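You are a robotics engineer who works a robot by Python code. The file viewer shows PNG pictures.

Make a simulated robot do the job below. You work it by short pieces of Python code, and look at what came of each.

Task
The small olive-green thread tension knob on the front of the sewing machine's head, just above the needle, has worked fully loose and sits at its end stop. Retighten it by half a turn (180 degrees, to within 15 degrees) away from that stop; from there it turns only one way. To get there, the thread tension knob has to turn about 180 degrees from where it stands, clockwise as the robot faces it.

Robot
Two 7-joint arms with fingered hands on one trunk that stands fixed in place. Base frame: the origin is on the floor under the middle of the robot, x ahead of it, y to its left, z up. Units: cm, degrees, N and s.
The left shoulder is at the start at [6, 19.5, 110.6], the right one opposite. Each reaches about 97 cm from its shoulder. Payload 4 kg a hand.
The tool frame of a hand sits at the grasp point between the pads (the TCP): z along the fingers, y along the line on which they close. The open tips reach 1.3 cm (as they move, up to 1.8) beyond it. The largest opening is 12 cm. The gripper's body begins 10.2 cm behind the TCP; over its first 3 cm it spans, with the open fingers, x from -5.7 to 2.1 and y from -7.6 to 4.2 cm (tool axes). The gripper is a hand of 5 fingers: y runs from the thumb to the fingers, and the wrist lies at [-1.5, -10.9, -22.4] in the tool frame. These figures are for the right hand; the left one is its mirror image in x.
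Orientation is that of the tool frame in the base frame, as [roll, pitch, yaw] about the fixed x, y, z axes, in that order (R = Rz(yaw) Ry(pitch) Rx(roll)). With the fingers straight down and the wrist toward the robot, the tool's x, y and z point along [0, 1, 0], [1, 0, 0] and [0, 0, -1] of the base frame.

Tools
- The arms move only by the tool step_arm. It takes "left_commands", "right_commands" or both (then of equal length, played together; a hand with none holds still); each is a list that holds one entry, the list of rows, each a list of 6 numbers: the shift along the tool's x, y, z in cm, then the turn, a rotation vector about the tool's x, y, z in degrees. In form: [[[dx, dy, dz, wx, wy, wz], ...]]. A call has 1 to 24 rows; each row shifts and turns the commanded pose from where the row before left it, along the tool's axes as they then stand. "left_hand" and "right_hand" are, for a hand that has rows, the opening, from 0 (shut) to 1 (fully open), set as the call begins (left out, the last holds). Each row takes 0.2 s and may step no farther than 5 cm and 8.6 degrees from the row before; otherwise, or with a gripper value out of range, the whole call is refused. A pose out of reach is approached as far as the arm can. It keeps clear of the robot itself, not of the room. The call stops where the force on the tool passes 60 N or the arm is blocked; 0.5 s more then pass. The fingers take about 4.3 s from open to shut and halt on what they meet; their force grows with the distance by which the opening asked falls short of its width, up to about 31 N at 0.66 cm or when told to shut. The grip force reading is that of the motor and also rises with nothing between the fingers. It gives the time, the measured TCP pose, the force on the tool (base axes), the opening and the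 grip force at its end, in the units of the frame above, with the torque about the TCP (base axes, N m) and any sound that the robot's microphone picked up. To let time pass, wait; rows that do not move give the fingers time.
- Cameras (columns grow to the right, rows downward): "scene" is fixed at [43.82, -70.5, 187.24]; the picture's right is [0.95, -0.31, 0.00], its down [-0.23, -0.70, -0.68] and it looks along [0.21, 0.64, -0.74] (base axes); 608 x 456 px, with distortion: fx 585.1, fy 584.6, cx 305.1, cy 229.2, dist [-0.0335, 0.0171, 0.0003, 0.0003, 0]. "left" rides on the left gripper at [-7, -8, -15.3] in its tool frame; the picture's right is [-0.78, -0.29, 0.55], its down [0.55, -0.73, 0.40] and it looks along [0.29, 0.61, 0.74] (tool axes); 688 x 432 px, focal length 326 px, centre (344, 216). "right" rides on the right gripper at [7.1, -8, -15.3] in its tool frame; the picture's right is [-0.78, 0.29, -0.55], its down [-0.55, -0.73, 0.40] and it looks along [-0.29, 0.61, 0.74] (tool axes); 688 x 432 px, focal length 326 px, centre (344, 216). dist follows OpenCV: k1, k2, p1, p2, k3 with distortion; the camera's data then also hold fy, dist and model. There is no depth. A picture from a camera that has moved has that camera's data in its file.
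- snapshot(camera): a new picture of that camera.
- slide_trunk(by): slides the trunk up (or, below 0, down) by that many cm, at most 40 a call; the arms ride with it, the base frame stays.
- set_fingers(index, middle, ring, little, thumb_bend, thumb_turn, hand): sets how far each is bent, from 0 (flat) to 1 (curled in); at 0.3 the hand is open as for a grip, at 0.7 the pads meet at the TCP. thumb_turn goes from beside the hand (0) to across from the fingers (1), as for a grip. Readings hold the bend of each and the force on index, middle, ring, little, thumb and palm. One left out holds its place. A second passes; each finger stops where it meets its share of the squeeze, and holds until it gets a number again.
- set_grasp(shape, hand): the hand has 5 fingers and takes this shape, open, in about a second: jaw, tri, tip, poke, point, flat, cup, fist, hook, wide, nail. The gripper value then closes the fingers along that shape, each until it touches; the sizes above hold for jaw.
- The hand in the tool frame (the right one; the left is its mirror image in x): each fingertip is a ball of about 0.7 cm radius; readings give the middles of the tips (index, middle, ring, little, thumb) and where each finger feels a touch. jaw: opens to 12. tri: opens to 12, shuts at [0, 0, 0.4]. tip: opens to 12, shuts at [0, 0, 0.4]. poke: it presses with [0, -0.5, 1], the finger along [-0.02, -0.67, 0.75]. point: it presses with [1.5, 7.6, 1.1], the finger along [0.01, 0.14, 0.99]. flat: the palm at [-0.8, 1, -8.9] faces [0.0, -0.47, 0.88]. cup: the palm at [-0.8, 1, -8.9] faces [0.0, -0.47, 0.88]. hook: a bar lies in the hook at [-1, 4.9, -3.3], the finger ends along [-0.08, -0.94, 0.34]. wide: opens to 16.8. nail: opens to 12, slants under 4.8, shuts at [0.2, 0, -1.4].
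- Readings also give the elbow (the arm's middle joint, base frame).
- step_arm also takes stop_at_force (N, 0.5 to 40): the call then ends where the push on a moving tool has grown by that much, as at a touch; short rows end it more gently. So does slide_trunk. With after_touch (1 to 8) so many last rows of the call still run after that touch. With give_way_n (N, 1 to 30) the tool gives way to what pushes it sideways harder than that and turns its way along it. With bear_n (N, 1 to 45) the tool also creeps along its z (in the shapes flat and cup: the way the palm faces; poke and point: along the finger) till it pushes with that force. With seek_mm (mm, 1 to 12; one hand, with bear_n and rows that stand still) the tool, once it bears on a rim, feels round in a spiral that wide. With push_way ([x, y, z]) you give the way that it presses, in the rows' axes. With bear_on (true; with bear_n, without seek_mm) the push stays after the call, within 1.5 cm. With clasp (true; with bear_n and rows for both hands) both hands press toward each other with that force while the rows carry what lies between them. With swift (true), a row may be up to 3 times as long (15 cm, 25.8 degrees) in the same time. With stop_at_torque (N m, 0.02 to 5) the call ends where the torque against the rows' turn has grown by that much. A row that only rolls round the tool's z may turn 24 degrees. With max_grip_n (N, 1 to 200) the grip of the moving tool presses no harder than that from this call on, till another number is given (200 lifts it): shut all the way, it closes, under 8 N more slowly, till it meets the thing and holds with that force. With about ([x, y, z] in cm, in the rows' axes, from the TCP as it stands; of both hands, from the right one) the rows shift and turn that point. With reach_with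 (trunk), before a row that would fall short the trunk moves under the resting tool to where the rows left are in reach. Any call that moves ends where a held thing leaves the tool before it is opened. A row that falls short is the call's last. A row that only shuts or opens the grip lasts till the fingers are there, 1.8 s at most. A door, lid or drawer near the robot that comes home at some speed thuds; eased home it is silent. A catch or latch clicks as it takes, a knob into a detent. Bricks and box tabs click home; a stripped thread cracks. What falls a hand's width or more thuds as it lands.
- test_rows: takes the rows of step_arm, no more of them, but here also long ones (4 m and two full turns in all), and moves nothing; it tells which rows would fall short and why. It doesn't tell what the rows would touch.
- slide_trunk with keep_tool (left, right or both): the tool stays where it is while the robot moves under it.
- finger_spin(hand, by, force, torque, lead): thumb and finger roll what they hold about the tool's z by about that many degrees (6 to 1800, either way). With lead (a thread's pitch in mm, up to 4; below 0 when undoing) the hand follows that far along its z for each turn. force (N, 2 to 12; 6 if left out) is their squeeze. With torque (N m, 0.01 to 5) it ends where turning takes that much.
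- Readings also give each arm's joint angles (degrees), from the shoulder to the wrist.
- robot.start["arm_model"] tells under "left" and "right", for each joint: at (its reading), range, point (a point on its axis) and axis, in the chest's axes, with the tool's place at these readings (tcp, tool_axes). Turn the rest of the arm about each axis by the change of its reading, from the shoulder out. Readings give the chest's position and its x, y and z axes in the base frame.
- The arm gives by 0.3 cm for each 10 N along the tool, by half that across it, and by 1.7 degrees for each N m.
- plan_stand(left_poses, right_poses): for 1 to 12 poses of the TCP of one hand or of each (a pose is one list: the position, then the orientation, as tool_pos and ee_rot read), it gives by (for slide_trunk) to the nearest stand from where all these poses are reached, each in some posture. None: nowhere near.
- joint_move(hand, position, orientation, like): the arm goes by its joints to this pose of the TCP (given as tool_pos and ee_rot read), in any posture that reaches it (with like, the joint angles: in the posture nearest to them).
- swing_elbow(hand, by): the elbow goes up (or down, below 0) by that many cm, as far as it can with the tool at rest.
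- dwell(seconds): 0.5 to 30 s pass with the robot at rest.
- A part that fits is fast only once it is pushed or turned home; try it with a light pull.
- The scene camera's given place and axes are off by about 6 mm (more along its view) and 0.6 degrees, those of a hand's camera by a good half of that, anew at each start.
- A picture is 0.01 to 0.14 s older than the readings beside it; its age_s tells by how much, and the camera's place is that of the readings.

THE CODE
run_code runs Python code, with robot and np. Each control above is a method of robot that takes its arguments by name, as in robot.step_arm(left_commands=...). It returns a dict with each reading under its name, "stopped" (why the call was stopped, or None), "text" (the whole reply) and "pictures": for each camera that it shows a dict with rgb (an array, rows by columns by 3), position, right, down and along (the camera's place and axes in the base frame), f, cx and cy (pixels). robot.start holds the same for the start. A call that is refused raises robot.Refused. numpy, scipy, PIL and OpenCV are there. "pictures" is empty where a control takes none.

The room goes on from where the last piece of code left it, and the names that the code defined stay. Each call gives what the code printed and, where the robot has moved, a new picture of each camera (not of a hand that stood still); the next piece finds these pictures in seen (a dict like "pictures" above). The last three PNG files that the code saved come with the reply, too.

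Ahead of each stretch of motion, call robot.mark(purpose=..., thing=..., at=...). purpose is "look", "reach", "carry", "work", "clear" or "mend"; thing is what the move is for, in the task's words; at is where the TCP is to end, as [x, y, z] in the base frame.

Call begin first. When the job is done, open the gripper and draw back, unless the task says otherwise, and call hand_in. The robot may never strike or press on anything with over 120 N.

Request:
begin()

```text
The code runs in /workdir/runs/start0.
clock: 0.0
left_tool_pos: [51.94, 31.39, 108.61]
left_ee_rot: [-179.8, 0.0, 90.0]
left_force: [-0.4, 0.7, -1.0]
left_moment: [-0.02, -0.01, 0.02]
left_opening: 11.95
left_finger_force: 0.0
left_shape: jaw
left_bend: [0.3, 0.3, 0.3, 0.3, 0.3, 0.97]
left_finger forces: [0.1, 0.0, 0.1, 0.0, 0.0, 0.0]
left_fingertips: [[-0.55, 6.69, 0.49], [1.12, 6.72, 0.55], [2.82, 6.84, 0.03], [4.33, 6.94, -1.74], [0.04, -6.73, 0.18]]
left_joint angles: [8.9, -5.1, 8.0, 126.2, -37.6, 24.6, 22.3]
left_elbow: [6.51, 31.06, 144.15]
right_tool_pos: [62.48, -24.0, 106.47]
right_ee_rot: [-179.9, 0.0, 90.0]
right_force: [0.3, -0.7, -0.4]
right_moment: [0.03, -0.02, 0.0]
right_opening: 11.98
right_finger_force: 0.0
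right_shape: jaw
right_bend: [0.3, 0.3, 0.3, 0.3, 0.3, 0.97]
right_finger forces: [0.0, 0.0, 0.1, 0.1, 0.0, 0.0]
right_fingertips: [[0.61, 6.74, 0.49], [-1.09, 6.79, 0.49], [-2.78, 6.74, 0.06], [-4.31, 6.97, -1.76], [-0.02, -6.77, 0.19]]
right_joint angles: [-18.4, 14.0, -13.6, 112.9, -45.9, 23.3, 37.4]
right_elbow: [17.61, -28.35, 142.99]
trunk travel left (down, up): [-52.8, 6.2]
chest position: [0.13, 0.09, 110.54]
chest axes: [[1.0, -0.0002, -0.0015], [0.0002, 1.0, -0.0002], [0.0015, 0.0002, 1.0]]
at 0 s; pictures: scene, right, left
```

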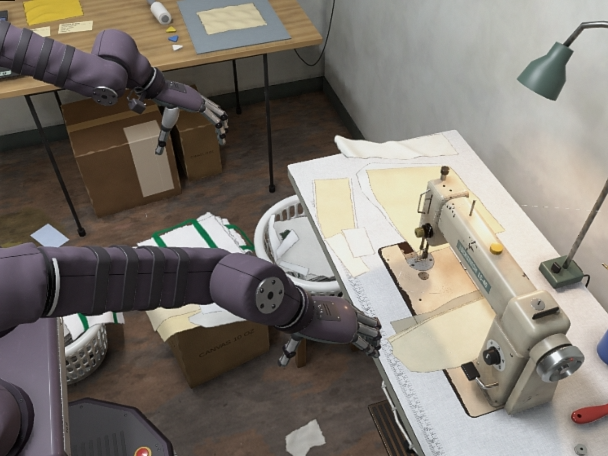

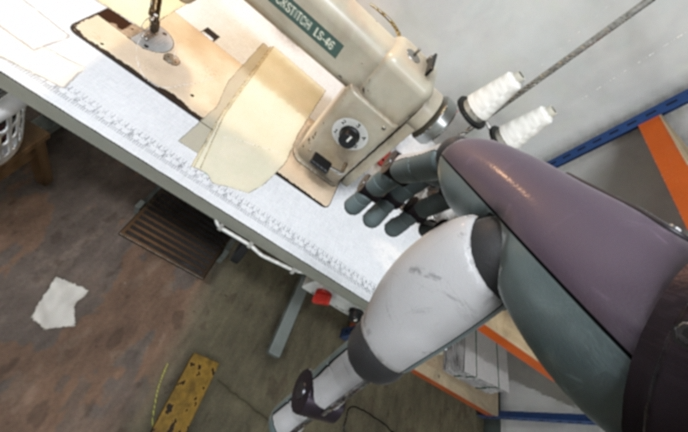

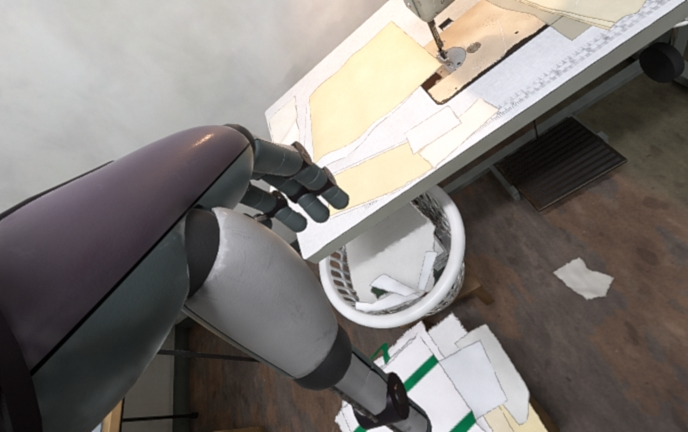

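```python
from PIL import Image
import cv2
S=robot.start
print(S.keys())
for k,p in S['pictures'].items():
    print(k,{a:(b if a!='rgb' else b.shape) for a,b in p.items()})
print(S['arm_model'])
def crop(p,box,s,name):
    im=Image.fromarray(p['rgb']).crop(box)
    im=im.resize((im.width*s,im.height*s),Image.BICUBIC); im.save(name)
crop(S['pictures']['scene'],(380,150,520,300),7,'a.png')
crop(S['pictures']['right'],(60,0,460,230),3,'b.png')
crop(S['pictures']['left'],(360,0,600,140),4,'c.png')
```

```text
dict_keys(['stopped', 'text', 'clock', 'left_tool_pos', 'left_ee_rot', 'left_force', 'left_moment', 'left_opening', 'left_finger_force', 'left_shape', 'left_bend', 'left_finger forces', 'left_fingertips', 'left_joint angles', 'left_elbow', 'right_tool_pos', 'right_ee_rot', 'right_force', 'right_moment', 'right_opening', 'right_finger_force', 'right_shape', 'right_bend', 'right_finger forces', 'right_fingertips', 'right_joint angles', 'right_elbow', 'trunk travel left (down, up)', 'chest position', 'chest axes', 'pictures', 'arm_model'])
scene {'position': array([ 43.82, -70.5 , 187.24]), 'right': array([ 0.9495, -0.3137,  0.    ]), 'down': array([-0.2313, -0.7001, -0.6756]), 'along': array([ 0.2119,  0.6415, -0.7373]), 'f': 585.1, 'cx': 305.1, 'cy': 229.2, 'fy': 584.6, 'dist': array([-0.0335,  0.0171,  0.0003,  0.0003,  0.    ]), 'model': 'radial', 'age_s': 0.079, 'rgb': (456, 608, 3)}
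right {'position': array([ 54.43, -16.78, 121.88]), 'right': array([ 0.2907, -0.7843,  0.548 ]), 'down': array([-0.7355, -0.5495, -0.3964]), 'along': array([ 0.612 , -0.2878, -0.7366]), 'f': 325.8, 'cx': 344.0, 'cy': 216.0, 'age_s': 0.027, 'rgb': (432, 688, 3)}
left {'position': array([ 43.97,  24.17, 124.03]), 'right': array([-0.2934, -0.7841, -0.5468]), 'down': array([-0.7355,  0.5506, -0.3949]), 'along': array([ 0.6108,  0.2863, -0.7383]), 'f': 325.8, 'cx': 344.0, 'cy': 216.0, 'age_s': 0.036, 'rgb': (432, 688, 3)}
{'left': {'at': [8.89, -5.07, 7.97, 126.21, -37.61, 24.64, 22.29], 'range': [[-129.0, 129.0], [-84.0, 118.0], [-147.0, 147.0], [2.0, 147.0], [-164.0, 164.0], [-115.0, 115.0], [-172.0, 172.0]], 'point': [[5.86, 13.75, -15.57], [5.84, 19.44, 0.04], [4.9, 22.92, 9.98], [6.47, 31.19, 33.46], [18.1, 30.49, 30.92], [40.65, 32.69, 20.57], [44.88, 32.69, 14.99]], 'axis': [[-0.0014, 0.3427, 0.9394], [-0.1541, 0.9281, -0.3388], [0.0887, -0.3286, -0.9403], [-0.0161, 0.9434, -0.3312], [-0.856, 0.1582, 0.4923], [0.3026, 0.9252, 0.229], [-0.6033, 0.0, 0.7975]], 'slides': [False, False, False, False, False, False, False], 'tcp': [51.55, 31.2, -1.78], 'tool_axes': [[0.0002, 1.0, 0.0002], [1.0, -0.0002, 0.0018], [0.0018, 0.0002, -1.0]]}, 'right': {'at': [-18.39, 13.98, -13.61, 112.9, -45.9, 23.26, 37.41], 'range': [[-129.0, 129.0], [-84.0, 118.0], [-147.0, 147.0], [2.0, 147.0], [-164.0, 164.0], [-115.0, 115.0], [-172.0, 172.0]], 'point': [[5.86, -13.78, -15.58], [5.84, -19.48, 0.03], [8.25, -22.24, 9.95], [17.52, -28.12, 32.35], [28.84, -26.09, 29.17], [51.33, -25.47, 18.48], [55.55, -25.47, 12.89]], 'axis': [[0.0014, 0.3431, -0.9393], [-0.316, 0.8913, 0.3251], [0.2279, -0.2613, 0.938], [-0.0903, 0.9535, 0.2876], [0.8044, 0.2401, -0.5434], [-0.4845, 0.7944, -0.3663], [0.6033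, 0.0002, -0.7976]], 'slides': [False, False, False, False, False, False, False], 'tcp': [62.23, -23.97, -3.87], 'tool_axes': [[0.0001, 1.0, 0.0003], [1.0, -0.0001, 0.0018], [0.0018, 0.0003, -1.0]]}}
at 0 s; pictures: a.png, b.png, c.png
```

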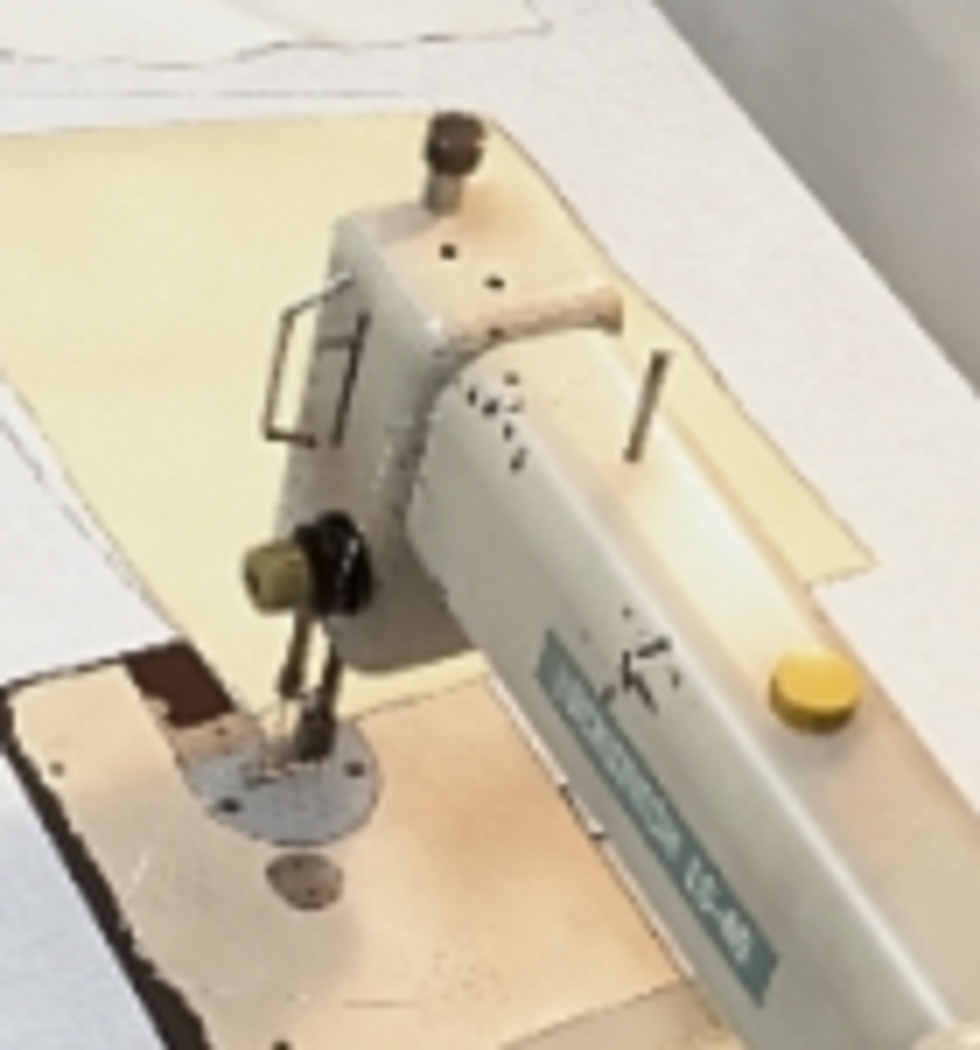

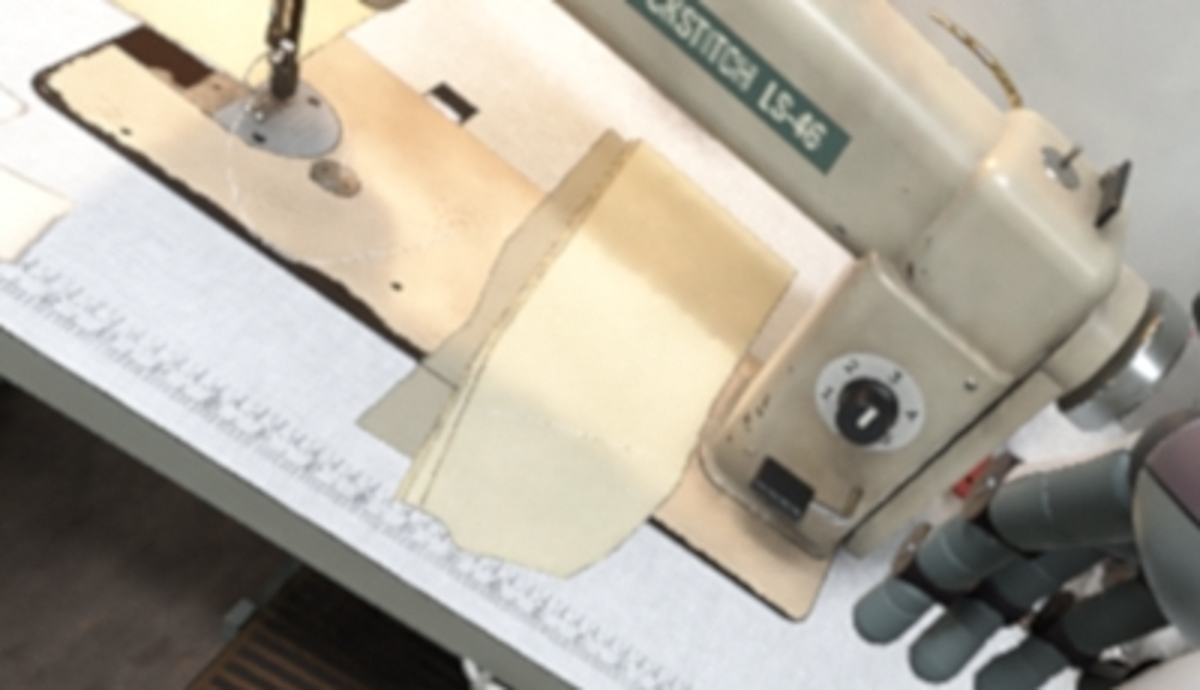

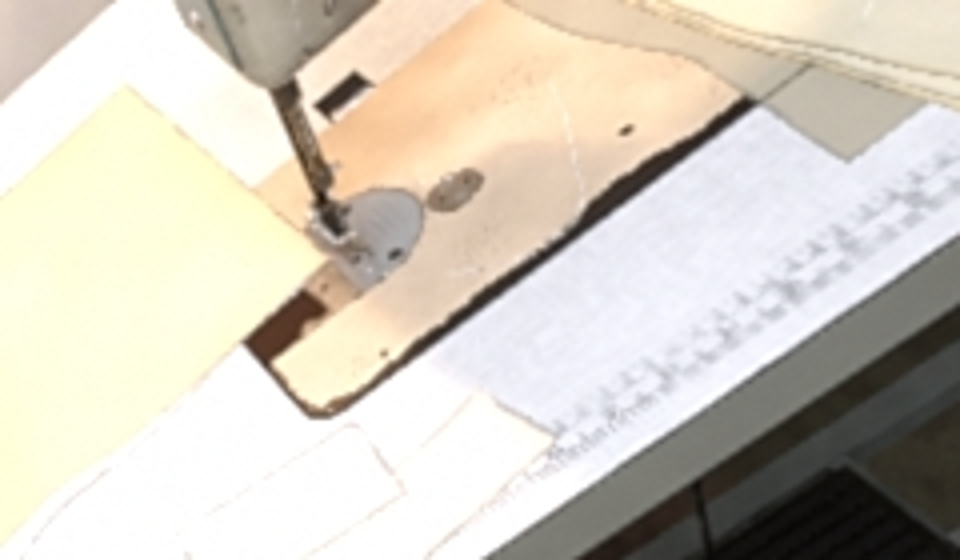

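```python
from scipy.spatial.transform import Rotation as Rot
def ray(p,u,v):
    fy=p.get('fy',p['f'])
    if 'dist' in p:
        K=np.array([[p['f'],0,p['cx']],[0,fy,p['cy']],[0,0,1]])
        x,y=cv2.undistortPoints(np.array([[[u,v]]],float),K,np.array(p['dist']))[0,0]
    else: x,y=(u-p['cx'])/p['f'],(v-p['cy'])/fy
    d=x*np.array(p['right'])+y*np.array(p['down'])+np.array(p['along'])
    return np.array(p['position'],float),d/np.linalg.norm(d)
def proj(p,X):
    X=np.atleast_2d(X)-p['position']
    c=np.stack([X@p['right'],X@p['down'],X@p['along']],1)
    K=np.array([[p['f'],0,p['cx']],[0,p.get('fy',p['f']),p['cy']],[0,0,1]])
    return cv2.projectPoints(c,np.zeros(3),np.zeros(3),K,np.array(p.get('dist',np.zeros(5))))[0][:,0]
def tri(rs):
    A=np.zeros((3,3));b=np.zeros(3)
    for o,d in rs:
        M=np.eye(3)-np.outer(d,d);A+=M;b+=M@o
    X=np.linalg.solve(A,b)
    return X,[round(float(np.linalg.norm(np.cross(X-o,d))),2) for o,d in rs]
def onz(r,z): return r[0]+r[1]*(z-r[0][2])/r[1][2]
P=S['pictures'];sc,ri,le=P['scene'],P['right'],P['left']
np.set_printoptions(precision=2,suppress=True)
F={'disc':[(423.6,275.7),(171.7,59.3),(473.75,47.25)],'hole':[(388.1,259.7),(102,43.7),(456,88.25)],'screw':[(412.7,265),(146.3,46),(458.75,63.75)],'hole2':[None,(192.3,95.7),(516.5,32.5)],
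'labelBR':[(380+763/7,150+1005/7),(60+829/3,176/3),None],'labelTR':[(380+778/7,150+958/7),(60+851/3,138/3),None]}
for k,v in F.items():
    print(k,tri([ray(p,q[0]-.5,q[1]-.5) for p,q in zip((sc,ri,le),v) if q]))
for z in (76,78):
    print(z,'edge right',[onz(ray(ri,*q),z) for q in [(60,108),(60+640/3,229),(60+35/3,85/3),(60+795/3,620/3)]])
    print(z,'edge left',[onz(ray(le,*q),z) for q in [(360+480/4,140),(600,232/4)]])
r=ray(sc,380+262/7-.5,150+580/7-.5)
for z in range(84,98,2):print(onz(r,z))
crop(sc,(330,130,608,456),3,'a.png')
```

```text
disc (array([98.89,  4.26, 76.02]), [1.12, 0.49, 0.81])
hole (array([92.83, 11.58, 75.98]), [1.13, 0.42, 0.8])
screw (array([97.88,  8.12, 75.97]), [1.11, 0.42, 0.79])
hole2 (array([94.82, -1.58, 76.71]), [0.3, 0.3])
labelBR (array([ 99.05, -17.24,  95.52]), [0.53, 0.53])
labelTR (array([ 99.01, -17.12,  97.66]), [0.6, 0.6])
76 edge right [array([79.95,  7.71, 76.  ]), array([ 81.79, -24.13,  76.  ]), array([92.06, 15.71, 76.  ]), array([ 91.76, -30.49,  76.  ])]
76 edge left [array([80.22, 14.86, 76.  ]), array([80.22, -5.19, 76.  ])]
78 edge right [array([78.84,  6.64, 78.  ]), array([ 80.6 , -23.81,  78.  ]), array([90.42, 14.29, 78.  ]), array([ 90.13, -29.9 ,  78.  ])]
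78 edge left [array([78.71, 15.25, 78.  ]), array([78.71, -3.96, 78.  ])]
[98.48  9.99 84.  ]
[97.42  8.44 86.  ]
[96.37  6.88 88.  ]
[95.31  5.32 90.  ]
[94.25  3.76 92.  ]
[93.19  2.2  94.  ]
[92.13  0.64 96.  ]
at 0 s; pictures: a.png
```

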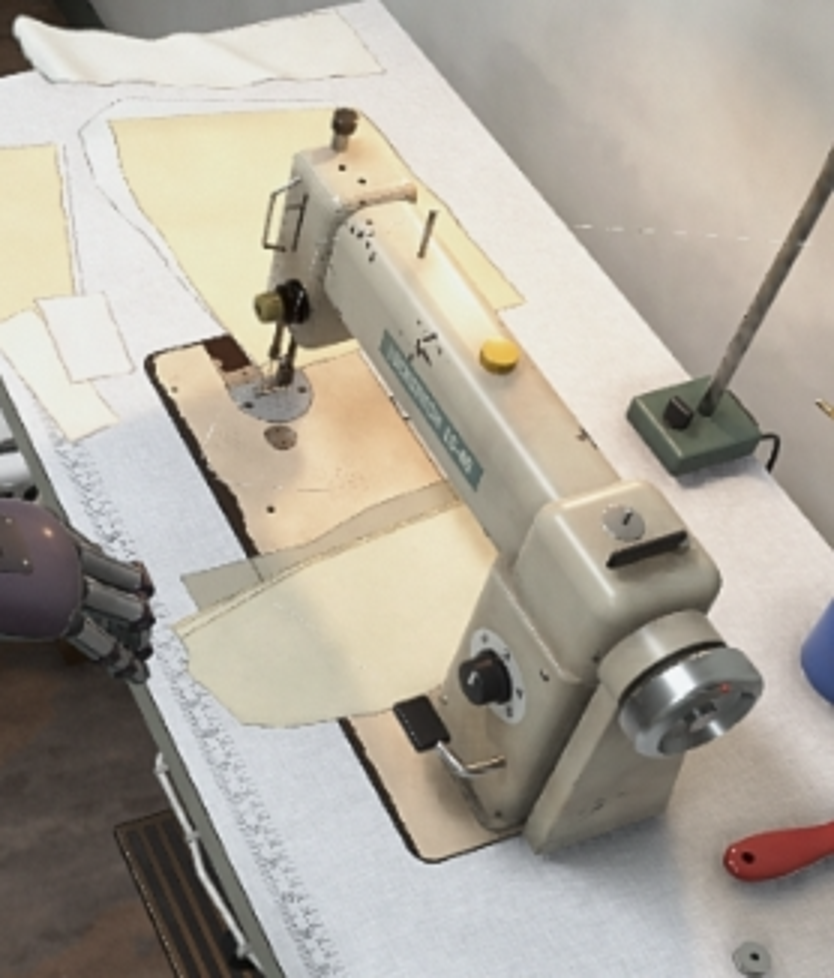

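```python
R0=np.array([[0,0,1],[1,0,0],[0,1,0]],float) # cols x=+Y,y=+Z,z=+X
def Rk(phi): return R0@Rot.from_euler('z',phi,degrees=True).as_matrix()
def eul(R): return Rot.from_matrix(R).as_euler('xyz',degrees=True)
def pose(p,R): return [float(a) for a in list(p)+list(eul(R))]
import warnings; warnings.filterwarnings('ignore')
K=np.array([95.0,6,90])
for h in ('left','right'):
  for a,b in [(-90,90),(-60,120),(-30,150),(0,180),(30,210),(60,240),(90,270),(0,90),(45,135),(0,0),(90,90),(-90,-90),(-180,0)]:
    try:
        r=robot.plan_stand(**{h+'_poses':[pose(K,Rk(f)) for f in np.linspace(a,b,7)]})
        print(h,a,b,r['text'][:250])
    except Exception as e: print(h,a,b,e)
```

```text
left -90 90 by: None
left -60 120 by: None
left -30 150 by: None
left 0 180 by: None
left 30 210 by: None
left 60 240 by: None
left 90 270 by: None
left 0 90 by: -30.0
left 45 135 by: -20.0
left 0 0 by: -30.0
left 90 90 by: -20.0
left -90 -90 by: None
left -180 0 by: None
right -90 90 by: None
right -60 120 by: None
right -30 150 by: None
right 0 180 by: None
right 30 210 by: None
right 60 240 by: None
right 90 270 by: None
right 0 90 by: None
right 45 135 by: None
right 0 0 by: None
right 90 90 by: None
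right -90 -90 by: -20.0
right -180 0 by: None
at 0 s; pictures: scene
```

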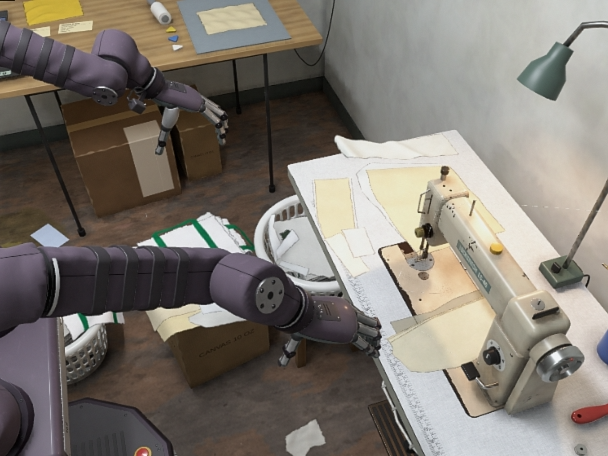

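```python
for kx in (94.5,95.5,96.5):
  K=np.array([kx,6,90])
  for a,b in [(0,180),(-10,170),(10,170),(30,150),(60,150),(75,165),(90,180),(100,190),(180,180),(200,200),(-20,-20),(-45,-45)]:
        r=robot.plan_stand(left_poses=[pose(K,Rk(f)) for f in np.linspace(a,b,5)])
        print(kx,a,b,r['text'][:250])
crop(sc,(70,20,250,180),5,'a.png')
crop(sc,(200,240,400,390),5,'b.png')
print(proj(sc,le['position']),proj(sc,ri['position']))
for h in ('left','right'):
    R=Rot.from_euler('xyz',S[h+'_ee_rot'],degrees=True).as_matrix()
    print(proj(sc,np.array(S[h+'_fingertips'])@R.T+S[h+'_tool_pos']))
```

```text
94.5 0 180 by: -20.0
94.5 -10 170 by: -20.0
94.5 10 170 by: -20.0
94.5 30 150 by: -20.0
94.5 60 150 by: -20.0
94.5 75 165 by: -10.0
94.5 90 180 by: -10.0
94.5 100 190 by: -10.0
94.5 180 180 by: -10.0
94.5 200 200 by: None
94.5 -20 -20 by: -30.0
94.5 -45 -45 by: None
95.5 0 180 by: None
95.5 -10 170 by: None
95.5 10 170 by: None
95.5 30 150 by: -20.0
95.5 60 150 by: -20.0
95.5 75 165 by: -10.0
95.5 90 180 by: None
95.5 100 190 by: None
95.5 180 180 by: None
95.5 200 200 by: None
95.5 -20 -20 by: None
95.5 -45 -45 by: None
96.5 0 180 by: None
96.5 -10 170 by: None
96.5 10 170 by: None
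96.5 30 150 by: None
96.5 60 150 by: None
96.5 75 165 by: None
96.5 90 180 by: None
96.5 100 190 by: None
96.5 180 180 by: None
96.5 200 200 by: None
96.5 -20 -20 by: None
96.5 -45 -45 by: None
[[144.73 101.22]] [[258.41 257.38]]
[[223.24 132.77]
 [221.7  128.44]
 [220.29 121.9 ]
 [218.41 111.29]
 [160.62 142.31]]
[[362.24 327.33]
 [366.48 335.72]
 [370.43 342.99]
 [376.58 344.46]
 [284.21 352.27]]
at 0 s; pictures: scene, a.png, b.png
```

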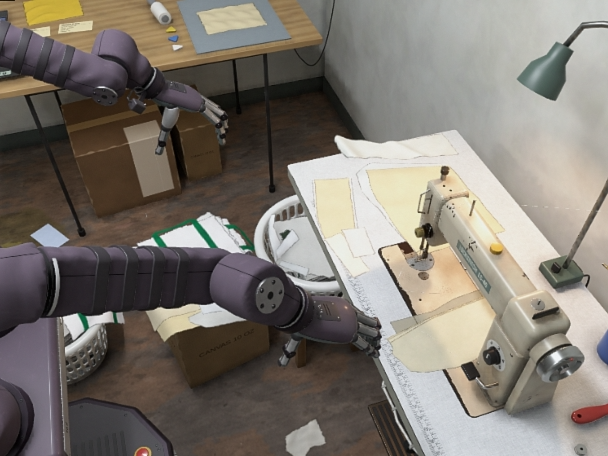

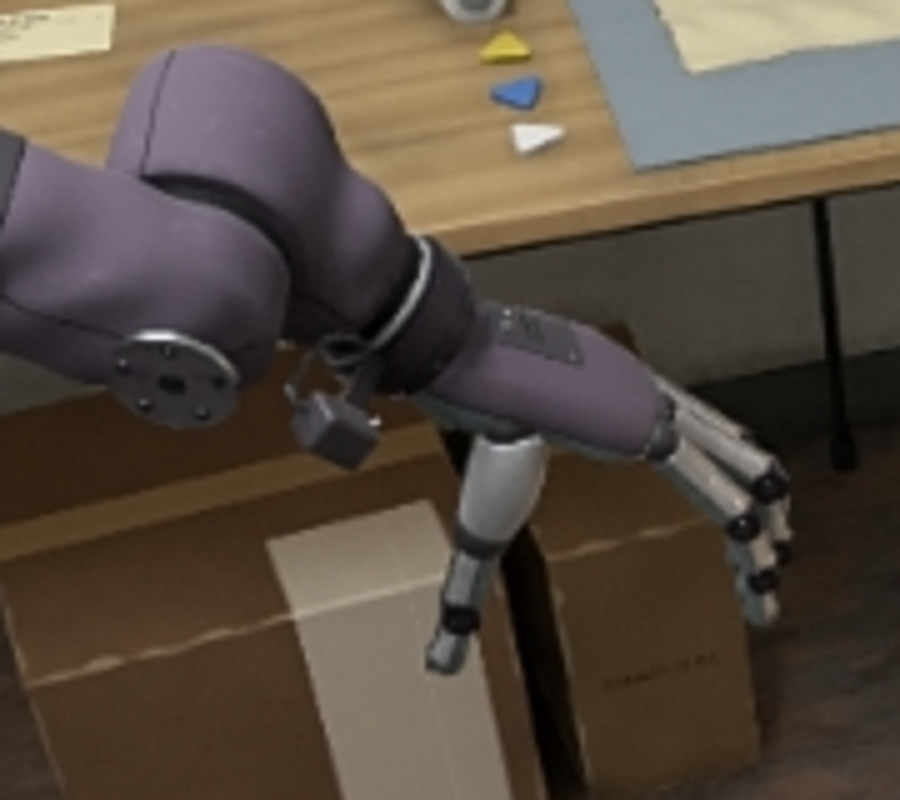

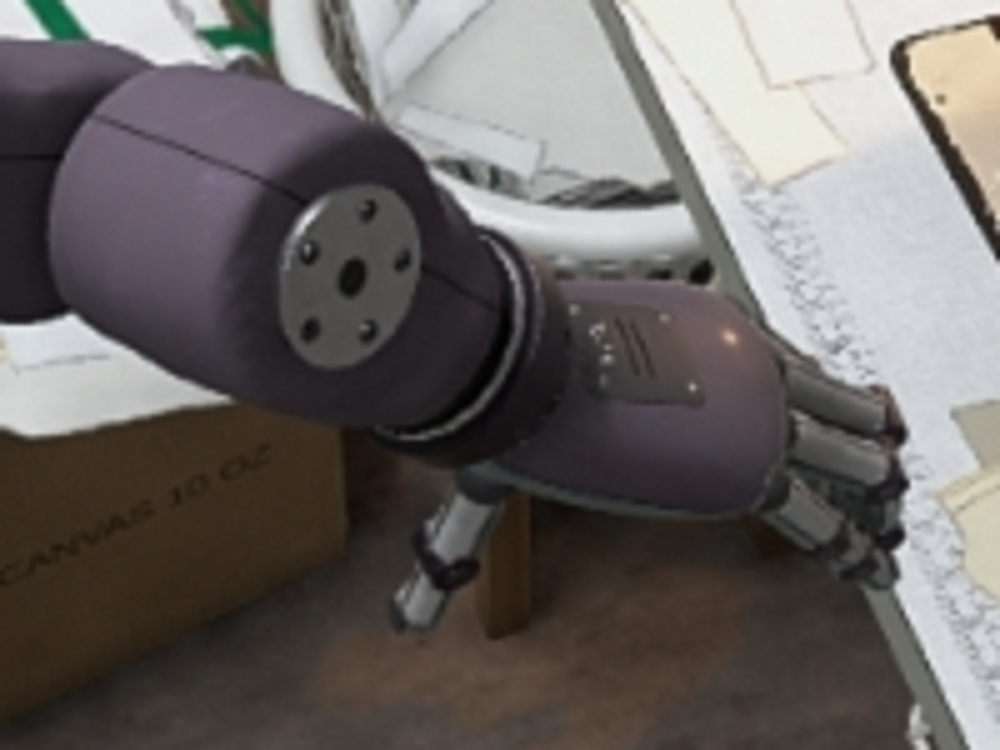

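```python
def avg(cam,n=8):
    ps=[robot.snapshot(camera=cam)['pictures'][cam] for i in range(n)]
    p=dict(ps[-1]); p['rgb']=np.mean([q['rgb'].astype(float) for q in ps],0).round().astype(np.uint8); return p
sc0,le0,ri0=avg('scene'),avg('left'),avg('right')
def tips(r,h='left'):
    R=Rot.from_euler('xyz',r[h+'_ee_rot'],degrees=True).as_matrix()
    return np.array(r[h+'_fingertips'])@R.T+r[h+'_tool_pos']
def show(p,box,s,name,pts=None,rad=None,gamma=1):
    a=(255*(p['rgb']/255.)**gamma).astype(np.uint8)
    im=np.array(Image.fromarray(a).crop(box).resize(((box[2]-box[0])*s,(box[3]-box[1])*s),Image.BICUBIC))
    if pts is not None:
        for X,q in zip(pts,proj(p,pts)):
            c=(int(round((q[0]+.5-box[0])*s)),int(round((q[1]+.5-box[1])*s)))
            cv2.circle(im,c,2,(255,0,0),-1)
            if rad: cv2.circle(im,c,int(rad*p['f']/((X-p['position'])@p['along'])*s),(255,0,0),1)
    Image.fromarray(im).save(name)
show(le0,(230,130,370,250),7,'a.png',tips(S),.7)
show(ri0,(330,140,470,260),7,'b.png',tips(S,'right'),.7)
show(sc0,(400,210,450,280),14,'c.png')
print(proj(le0,tips(S)),proj(ri0,tips(S,'right')))
```

```text
[[332.22 204.24]
 [314.42 217.47]
 [291.57 226.41]
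 [258.13 227.57]
 [399.93 425.92]] [[354.97 202.52]
 [373.66 215.43]
 [395.08 226.53]
 [429.48 226.13]
 [287.42 425.26]]
at 0 s; pictures: a.png, b.png, c.png
```

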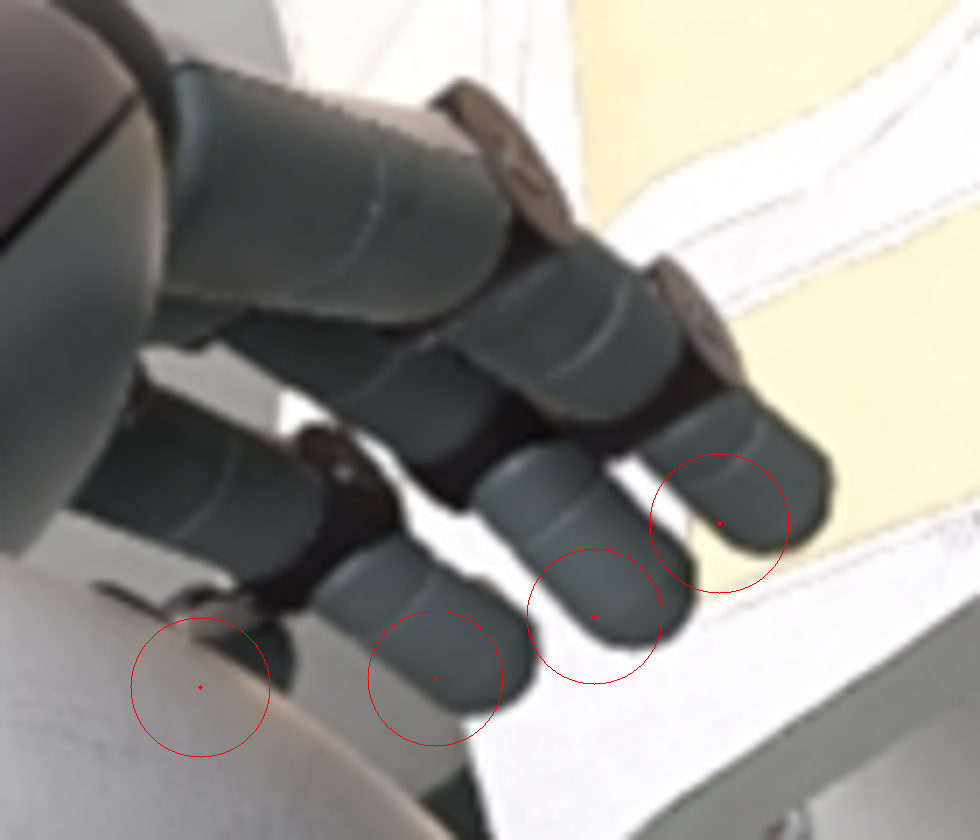

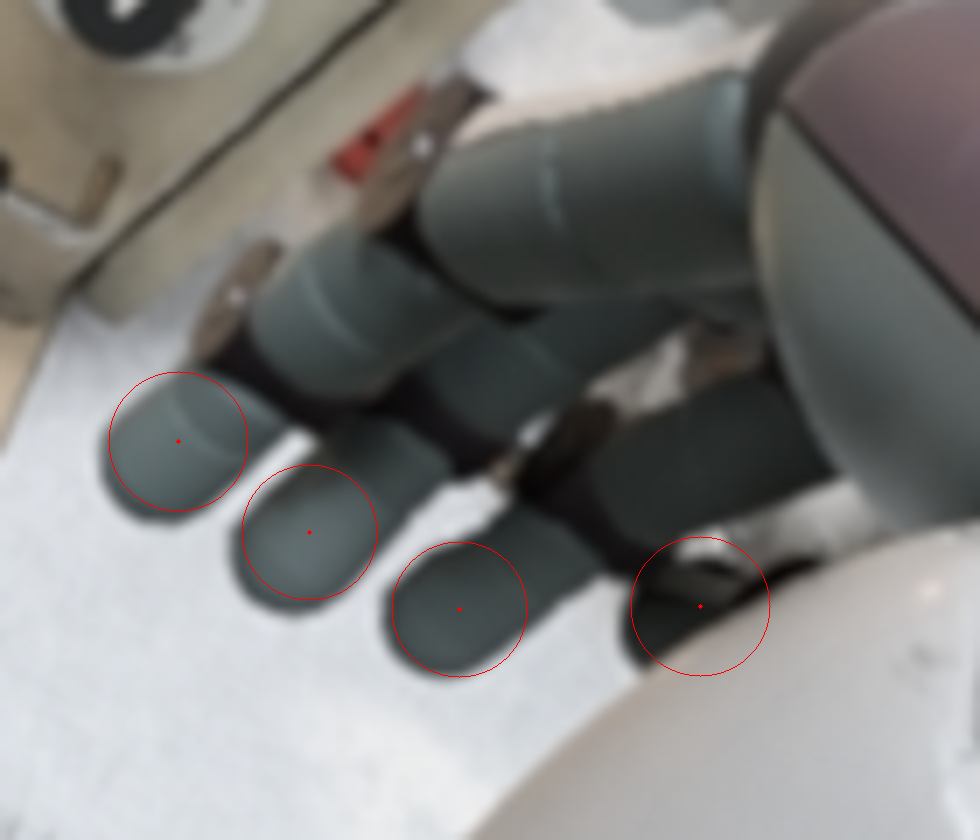

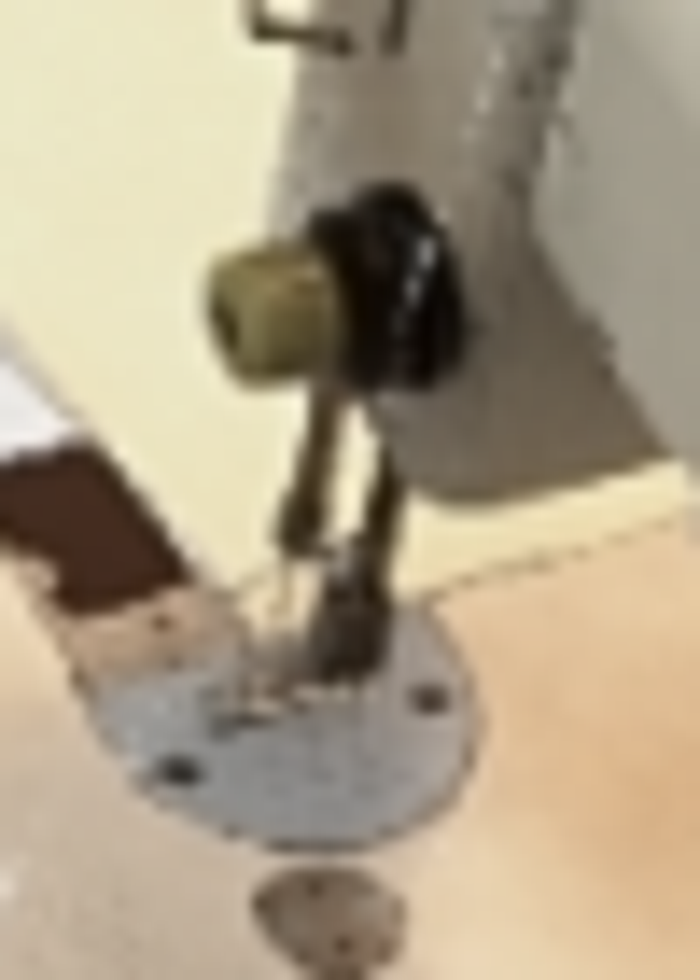

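```python
from scipy.optimize import least_squares
def corr(p,c):
    A=np.stack([p['right'],p['down'],p['along']],1)
    q=dict(p);q['position']=p['position']+A@c[:3]
    A=A@Rot.from_rotvec(np.radians(c[3:])).as_matrix()
    q['right'],q['down'],q['along']=A.T
    return q
CI={'s':0,'r':1,'l':2}
def px(box,s,u,v): return (box[0]+u/s-.5,box[1]+v/s-.5)
TL,TR=tips(S),tips(S,'right')
known=[('l',le0,TL[0],px((230,130),7,763,486),1),('l',le0,TL[1],px((230,130),7,630,582),1),('l',le0,TL[2],px((230,130),7,471,646),1),
('r',ri0,TR[0],px((330,140),7,168,455),1),('r',ri0,TR[1],px((330,140),7,298,547),1),('r',ri0,TR[2],px((330,140),7,450,612),1),
('s',sc0,TL[0],px((70,20),5,763,608),1),('s',sc0,TL[4],px((70,20),5,444,655),1),('s',sc0,TR[4],px((200,240),5,412,610),1),('s',sc0,TR[3],px((200,240),5,878,570),1.5)]
free={}
for k,v in F.items():
    free[k]=[(c,p,(q[0]-.5,q[1]-.5),.6) for c,p,q in zip('srl',(sc0,ri0,le0),v) if q]
free['hole2'].append(('s',sc0,px((330,130),3,271,510),.6))
free['screwP']=[('s',sc0,px((330,130),3,545,676),.6),('r',ri0,px((60,0),3,970,384),.6)]
free['lever']=[('s',sc0,px((330,130),3,420,721),1),('r',ri0,px((60,0),3,783,485),1)]
def BA(known,free,verbose=True):
    ks=list(free)
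    X0=[tri([ray(p,*q) for c,p,q,s in free[k]])[0] for k in ks]
    def res(x):
        C=x[:18].reshape(3,6);r=[]
        r+=list(C[0]/[.5,.5,.9,.5,.5,.5]);r+=list(C[1]/.3);r+=list(C[2]/.3)
        for c,p,X,q,s in known: r+=list((proj(corr(p,C[CI[c]]),X)[0]-q)/s)
        for i,k in enumerate(ks):
            for c,p,q,s in free[k]: r+=list((proj(corr(p,C[CI[c]]),x[18+3*i:21+3*i])[0]-q)/s)
        return np.array(r)
    o=least_squares(res,np.r_[np.zeros(18),np.ravel(X0)])
    C=o.x[:18].reshape(3,6);X=dict(zip(ks,o.x[18:].reshape(-1,3)))
    sd=np.sqrt(np.diag(np.linalg.inv(o.jac.T@o.jac)))[18:].reshape(-1,3)
    if verbose:
        print(C);print(o.fun[18:])
        for k,s in zip(ks,sd):print(k,X[k],s)
    return C,X
C,X=BA(known,free)
s_,r_,l_=corr(sc0,C[0]),corr(ri0,C[1]),corr(le0,C[2])
kf=px((400,210),14,228,325)
for z in range(86,98,1):print(onz(ray(s_,*kf),z))
z=X['disc'][2]
print('bed edge',[onz(ray(s_,*px((330,130),3,*q)),z) for q in [(146,368),(247,560),(338,718),(415,855)]])
print('table edge',[onz(ray(l_,*q),z) for q in [(360+480/4,140),(600,232/4),(306,258)]],[onz(ray(r_,*q),z) for q in [(60,108),(60+640/3,229)]])
print('head corner',tri([ray(s_,*px((380,150),7,350,668)),ray(r_,*px((60,0),3,380,8))]))
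```

```text
[[ 0.13 -0.24  0.18  0.67  0.12  0.08]
 [ 0.07 -0.02 -0.28  0.23  0.03  0.09]
 [-0.37  0.25  0.08 -0.25 -0.05  0.18]]
[-0.77  0.24  0.28 -0.06  0.07 -0.14  0.22 -0.18  0.16 -0.61 -0.36  1.03
 -0.83 -0.24  0.29 -0.03  0.3  -0.23 -0.11 -0.15 -0.24 -0.26  0.32  0.
  0.03  0.19  0.31  0.06 -0.16 -0.07  0.17  0.03  0.33  0.1  -0.31  0.06
  0.03 -0.16  0.33  0.03  0.    0.17 -0.24 -0.25 -0.12  1.01 -0.07 -0.67
 -0.01  0.11 -0.01 -0.07  0.14 -0.41 -0.    0.36  0.1  -0.21 -0.01  0.2 ]
disc [99.39  5.1  76.15] [0.33 0.21 0.38]
hole [93.36 12.48 76.07] [0.29 0.22 0.35]
screw [98.44  8.99 76.06] [0.32 0.22 0.37]
hole2 [95.45 -1.2  76.06] [0.31 0.19 0.38]
labelBR [ 99.44 -16.71  96.18] [0.3  0.13 0.24]
labelTR [ 99.44 -16.58  98.32] [0.29 0.13 0.23]
screwP [ 98.01 -28.63  93.22] [0.28 0.15 0.25]
lever [ 94.15 -24.36  82.84] [0.36 0.19 0.42]
[98.58 10.54 86.  ]
[98.04  9.74 87.  ]
[97.5   8.94 88.  ]
[96.96  8.14 89.  ]
[96.43  7.35 90.  ]
[95.89  6.55 91.  ]
[95.35  5.75 92.  ]
[94.81  4.95 93.  ]
[94.27  4.16 94.  ]
[93.73  3.36 95.  ]
[93.19  2.56 96.  ]
[92.66  1.76 97.  ]
bed edge [array([91.97, 15.32, 76.15]), array([91.59, -4.99, 76.15]), array([ 91.87, -19.38,  76.15]), array([ 91.97, -30.34,  76.15])]
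table edge [array([79.8 , 15.56, 76.15]), array([79.75, -4.32, 76.15]), array([80.07, 54.44, 76.15])] [array([80.11,  7.99, 76.15]), array([ 81.96, -24.02,  76.15])]
head corner (array([98.84,  4.51, 87.86]), [0.09, 0.09])
at 0 s; pictures: none, as the robot has not moved
```

```python
def Rof(r,h='left'): return Rot.from_euler('xyz',r[h+'_ee_rot'],degrees=True).as_matrix()
def row(p0,Ra,p1,Rb):
    return [float(a) for a in np.r_[Ra.T@(np.array(p1)-p0),np.degrees(Rot.from_matrix(Ra.T@Rb).as_rotvec())]]
p0=np.array(S['left_tool_pos']);Ra=Rof(S)
for dz in (18,):
  for kx in (95.0,95.6):
    for ph in (0,45,90):
        K=np.array([kx,5.5,92.3+dz]);pre=K-[9,0,0]
        rows=[row(p0,Ra,pre,Rk(ph)),[0,0,9,0,0,0]]+[[0,0,0,0,0,15]]*int((180-ph)/15)
        r=robot.test_rows(left_commands=[rows]);print(dz,kx,ph,r['text'])
```

```text
18 95.0 0 left hand would fall short: row 1, 2, 3, 4, 5, 6, 7, 8, 9, 10, 11, 12, 13, 14 (row 1: joint 1, 2 at its end (1 is at the shoulder); short by 3.9 cm and 8.0 degrees; another posture of the arm reaches the last pose; with reach_with the robot looks for a place from which the rows are in reach)
left fingertips at the last pose, as now bent (base frame): [[95.3, 5.9, 103.8], [95.3, 4.2, 103.8], [94.8, 2.5, 103.7], [93.0, 1.0, 103.6], [95.0, 5.3, 117.2]]
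18 95.0 45 left hand would fall short: row 1, 2, 3, 4, 5, 6, 7, 8, 9, 10, 11 (row 1: joint 1, 2 at its end (1 is at the shoulder); short by 4.5 cm and 10.0 degrees; another posture of the arm reaches the last pose; with reach_with the robot looks for a place from which the rows are in reach)
left fingertips at the last pose, as now bent (base frame): [[95.3, 5.9, 103.8], [95.3, 4.2, 103.8], [94.8, 2.5, 103.7], [93.0, 1.0, 103.6], [95.0, 5.3, 117.2]]
18 95.0 90 every row is in reach
left fingertips at the last pose, as now bent (base frame): [[95.3, 5.9, 103.8], [95.3, 4.2, 103.8], [94.8, 2.5, 103.7], [93.0, 1.0, 103.6], [95.0, 5.3, 117.2]]
18 95.6 0 left hand would fall short: row 1, 2, 3, 4, 5, 6, 7, 8, 9, 10, 11, 12, 13, 14 (row 1: joint 1, 2 at its end (1 is at the shoulder); short by 4.4 cm and 9.0 degrees; another posture of the arm reaches the last pose; with reach_with the robot looks for a place from which the rows are in reach)
left fingertips at the last pose, as now bent (base frame): [[95.9, 5.9, 103.8], [95.9, 4.2, 103.8], [95.4, 2.5, 103.7], [93.6, 1.0, 103.6], [95.6, 5.3, 117.2]]
18 95.6 45 left hand would fall short: row 1, 2, 3, 4, 5, 6, 7, 8, 9, 10, 11 (row 1: joint 1, 2 at its end (1 is at the shoulder); short by 4.9 cm and 11.0 degrees; another posture of the arm reaches the last pose; with reach_with the robot looks for a place from which the rows are in reach)
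left fingertips at the last pose, as now bent (base frame): [[95.9, 5.9, 103.8], [95.9, 4.2, 103.8], [95.4, 2.5, 103.7], [93.6, 1.0, 103.6], [95.6, 5.3, 117.2]]
18 95.6 90 every row is in reach
left fingertips at the last pose, as now bent (base frame): [[95.9, 5.9, 103.8], [95.9, 4.2, 103.8], [95.4, 2.5, 103.7], [93.6, 1.0, 103.6], [95.6, 5.3, 117.2]]
at 0 s; pictures: scene
```

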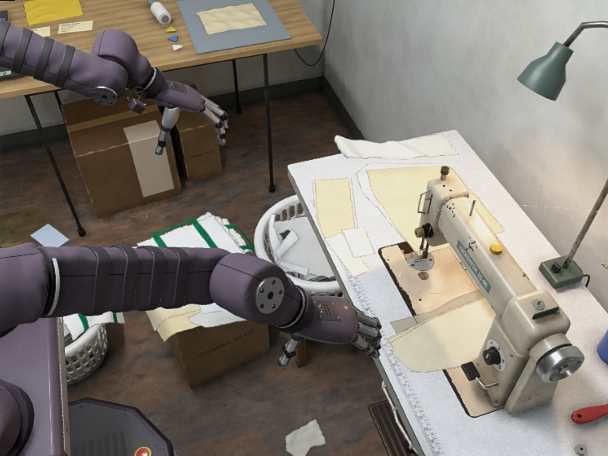

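```python
M=S['arm_model']['left']
q0=np.array(M['at']);rng=np.array(M['range']);PT=np.array(M['point']);AX=np.array(M['axis']);AX/=np.linalg.norm(AX,axis=1)[:,None]
def fk(q,full=False):
    R=np.eye(3);t=np.zeros(3);pts=[]
    for i in range(7):
        pts.append(R@PT[i]+t)
        Ri=Rot.from_rotvec(AX[i]*np.radians(q[i]-q0[i])).as_matrix()
        t=t+R@(PT[i]-Ri@PT[i]);R=R@Ri
    out=(R@M['tcp']+t,R@np.array(M['tool_axes']).T)
    return out+(np.array(pts),) if full else out
def ik(p,R,qs,w=.003):
    def f(q):
        a,b=fk(q);return np.r_[a-p,np.degrees(Rot.from_matrix(R.T@b).as_rotvec())*.5,w*(q-qs)]
    o=least_squares(f,np.clip(qs,rng[:,0]+.1,rng[:,1]-.1),bounds=(rng[:,0],rng[:,1]))
    return o.x,np.linalg.norm(o.fun[:6])
ch=np.array(S['chest position'])
from scipy.spatial.transform import Slerp
for dz in (14,18,22):
  for ph in (0,90):
    K=np.array([95.5,5.5,92.3+dz])-ch;pre=K-[9,0,0];q=q0.copy()
    sl=Slerp([0,1],Rot.from_matrix([Ra,Rk(ph)]))
    for t in np.linspace(0,1,9):
        q,e=ik((p0-ch)*(1-t)+pre*t,sl(t).as_matrix(),q)
        if dz==18: print('  ',t,q,round(e,2),fk(q,1)[2][3])
    for f in range(ph,181,30):
        q,e=ik(K,Rk(f),q);print(dz,f,q,round(e,2),fk(q,1)[2][3],np.linalg.norm(fk(q,1)[2][5]-PT[1]).round(1))
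```

```text
14 0 [  -1.17  103.66  -29.85    2.   -164.     52.47  172.  ] 1.05 [ 39.35  16.63 -11.12] 71.0
14 30 [   1.23   98.71  -59.82    2.   -164.     47.54  172.  ] 2.04 [40.31 20.74 -8.06] 71.0
14 60 [   0.36   93.87  -89.34    2.   -164.     42.4   172.  ] 3.13 [40.97 22.37 -3.56] 71.0
14 90 [  -2.39   90.82 -118.79    2.   -164.     38.61  172.  ] 4.48 [41.2  21.62  0.69] 71.0
14 120 [  -5.22   89.49 -147.      2.   -164.     37.56  172.  ] 6.24 [41.08 19.56  3.75] 71.0
14 150 [  -5.28   92.89 -147.      2.   -164.     28.63  147.14] 13.18 [41.22 18.79  1.81] 71.0
14 180 [  -7.77   98.43 -147.      2.   -164.      4.84  114.48] 18.14 [41.11 16.18 -0.88] 71.0
14 90 [  25.48   91.05   75.78   60.07 -139.05   -1.49  -51.14] 0.0 [39.2  30.04 -5.45] 67.3
14 120 [  15.41   71.31   41.96   61.13 -129.7     0.09  -49.42] 0.0 [39.54 28.68  5.91] 67.4
14 150 [   7.74   68.58   40.57   60.96 -100.02   22.98  -97.25] 0.01 [39.69 24.94  8.94] 68.1
14 180 [  -1.15   70.15   31.93   55.14 -102.21   38.86 -112.37] 0.0 [40.   20.    9.41] 69.2
   0.0 [  8.91  -4.41   7.87 125.59 -37.45  24.86  22.03] 0.0 [ 6.87 31.25 33.43]
   0.125 [ 10.47  -3.09   4.35 133.14 -93.48   8.42  74.54] 0.02 [ 7.67 31.63 33.26]
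   0.25 [  68.35    5.3    58.47  128.25 -164.     12.98  138.16] 0.03 [10.7  34.85 31.57]
   0.375 [  62.04   21.65   60.56  128.94 -164.     34.73  128.72] 0.0 [15.6  41.2  26.24]
   0.5 [  60.81   65.21   80.47  125.43 -164.     61.46   88.56] 1.44 [24.8  49.06  4.39]
   0.625 [ -37.8    34.92  -39.2   119.03 -164.     58.7   172.  ] 5.4 [25.09 17.55 29.72]
   0.75 [ -30.03   44.44  -30.74  109.84 -164.     71.62  172.  ] 4.82 [30.13 16.18 25.63]
   0.875 [ -25.26   55.66  -26.72   96.33 -164.     81.16  172.  ] 4.26 [34.56 14.33 20.14]
   1.0 [ -21.28   68.71  -25.68   76.77 -164.     86.41  172.  ] 3.49 [38.15 12.56 12.84]
18 0 [ -11.26   86.42  -27.67   34.77 -164.     65.01  172.  ] 2.21 [40.87 14.19  0.8 ] 70.4
18 30 [ -19.34   85.54  -57.39   43.75 -164.     63.11  172.  ] 2.79 [40.18 11.53  3.74] 69.3
18 60 [ -24.2    91.92  -86.34   46.22 -164.     59.58  172.  ] 4.23 [39.49  8.63  2.52] 68.9
18 90 [ -22.3    99.86 -115.26   43.97 -164.     56.53  172.  ] 6.24 [39.51  8.42 -0.62] 69.2
18 120 [  -5.69   87.03 -147.      2.   -164.     38.92  172.  ] 7.13 [40.88 19.82  5.26] 71.0
18 150 [  -5.6    90.17 -147.      2.   -164.     30.94  148.26] 14.15 [41.11 19.19  3.44] 71.0
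18 180 [  -8.16   95.9  -147.      2.   -164.      6.53  114.68] 19.25 [41.14 16.48  0.67] 71.0
   0.0 [  8.91  -4.41   7.87 125.59 -37.45  24.86  22.03] 0.0 [ 6.87 31.25 33.43]
   0.125 [  9.84  -1.82   9.05 131.21 -78.    14.2   50.45] 0.01 [ 8.46 31.43 33.28]
   0.25 [  22.54    3.46   17.4   128.78 -138.11   11.37   94.  ] 0.02 [11.5  32.51 32.48]
   0.375 [  28.61   11.3    26.21  124.31 -162.02   18.87  103.06] 0.0 [15.56 34.28 30.71]
   0.5 [  44.43   27.28   49.63  121.45 -164.     31.35   81.14] 0.01 [20.89 39.92 24.73]
   0.625 [  51.6    57.83   70.33  116.83 -164.     42.57   40.05] 0.01 [27.55 45.89  9.25]
   0.75 [  48.68   91.33   87.95  109.74 -164.     44.95   -7.6 ] 0.02 [31.93 41.63 -9.03]
   0.875 [  44.52   94.41   87.4    99.79 -164.     30.68  -23.1 ] 0.0 [ 33.53  39.07 -10.14]
   1.0 [  38.97   90.66   81.56   86.43 -162.87   12.54  -31.27] 0.0 [35.58 37.21 -7.42]
18 90 [  23.9    86.65   72.32   57.33 -153.43   -3.83  -30.97] 0.0 [39.51 30.09 -2.82] 67.2
18 120 [  11.99   67.33   34.06   55.8  -150.95   -7.11  -20.41] 0.0 [39.24 27.75  8.44] 67.7
18 150 [  -8.31   61.91   -7.02   48.98 -159.7   -16.38   -3.56] 0.0 [38.38 19.97 14.04] 68.6
18 180 [ -23.62   68.45  -41.42   40.63 -164.    -26.82    2.86] 0.0 [37.79 12.4  13.63] 69.7
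22 0 [ -13.93   80.61  -27.94   40.78 -164.     64.34  172.  ] 2.25 [40.52 13.92  4.72] 69.7
22 30 [ -21.73   82.3   -58.11   45.63 -164.     60.94  172.  ] 3.35 [39.7  10.95  6.11] 69.0
22 60 [ -25.28   89.7   -87.04   45.66 -164.     57.43  172.  ] 5.2 [39.3   8.51  4.07] 69.0
22 90 [  -4.2    86.56 -118.4     2.   -164.     37.77  172.  ] 6.32 [41.04 21.48  3.5 ] 71.0
22 120 [  -6.21   84.62 -147.      2.   -164.     40.07  172.  ] 8.0 [40.63 20.05  6.74] 71.0
22 150 [  -5.93   87.44 -147.      2.   -164.     33.22  149.46] 15.07 [40.91 19.59  5.07] 71.0
22 180 [  -8.52   93.34 -147.      2.   -164.      8.37  114.95] 20.33 [41.11 16.81  2.23] 71.0
22 90 [  22.04   81.55   68.68   56.   -155.37   -4.95  -22.58] 0.0 [39.64 30.06  0.28] 67.4
22 120 [   8.89   64.28   29.51   51.76 -157.67  -11.89   -8.37] 0.0 [38.88 26.77 10.55] 68.2
22 150 [  -9.66   61.02   -8.6    43.73 -164.    -22.34    2.48] 0.0 [38.08 19.56 14.74] 69.3
22 180 [ -23.21   67.88  -42.61   34.73 -164.    -33.03    3.62] 0.0 [37.78 12.85 13.88] 70.5
at 0 s; pictures: none, as the robot has not moved
```

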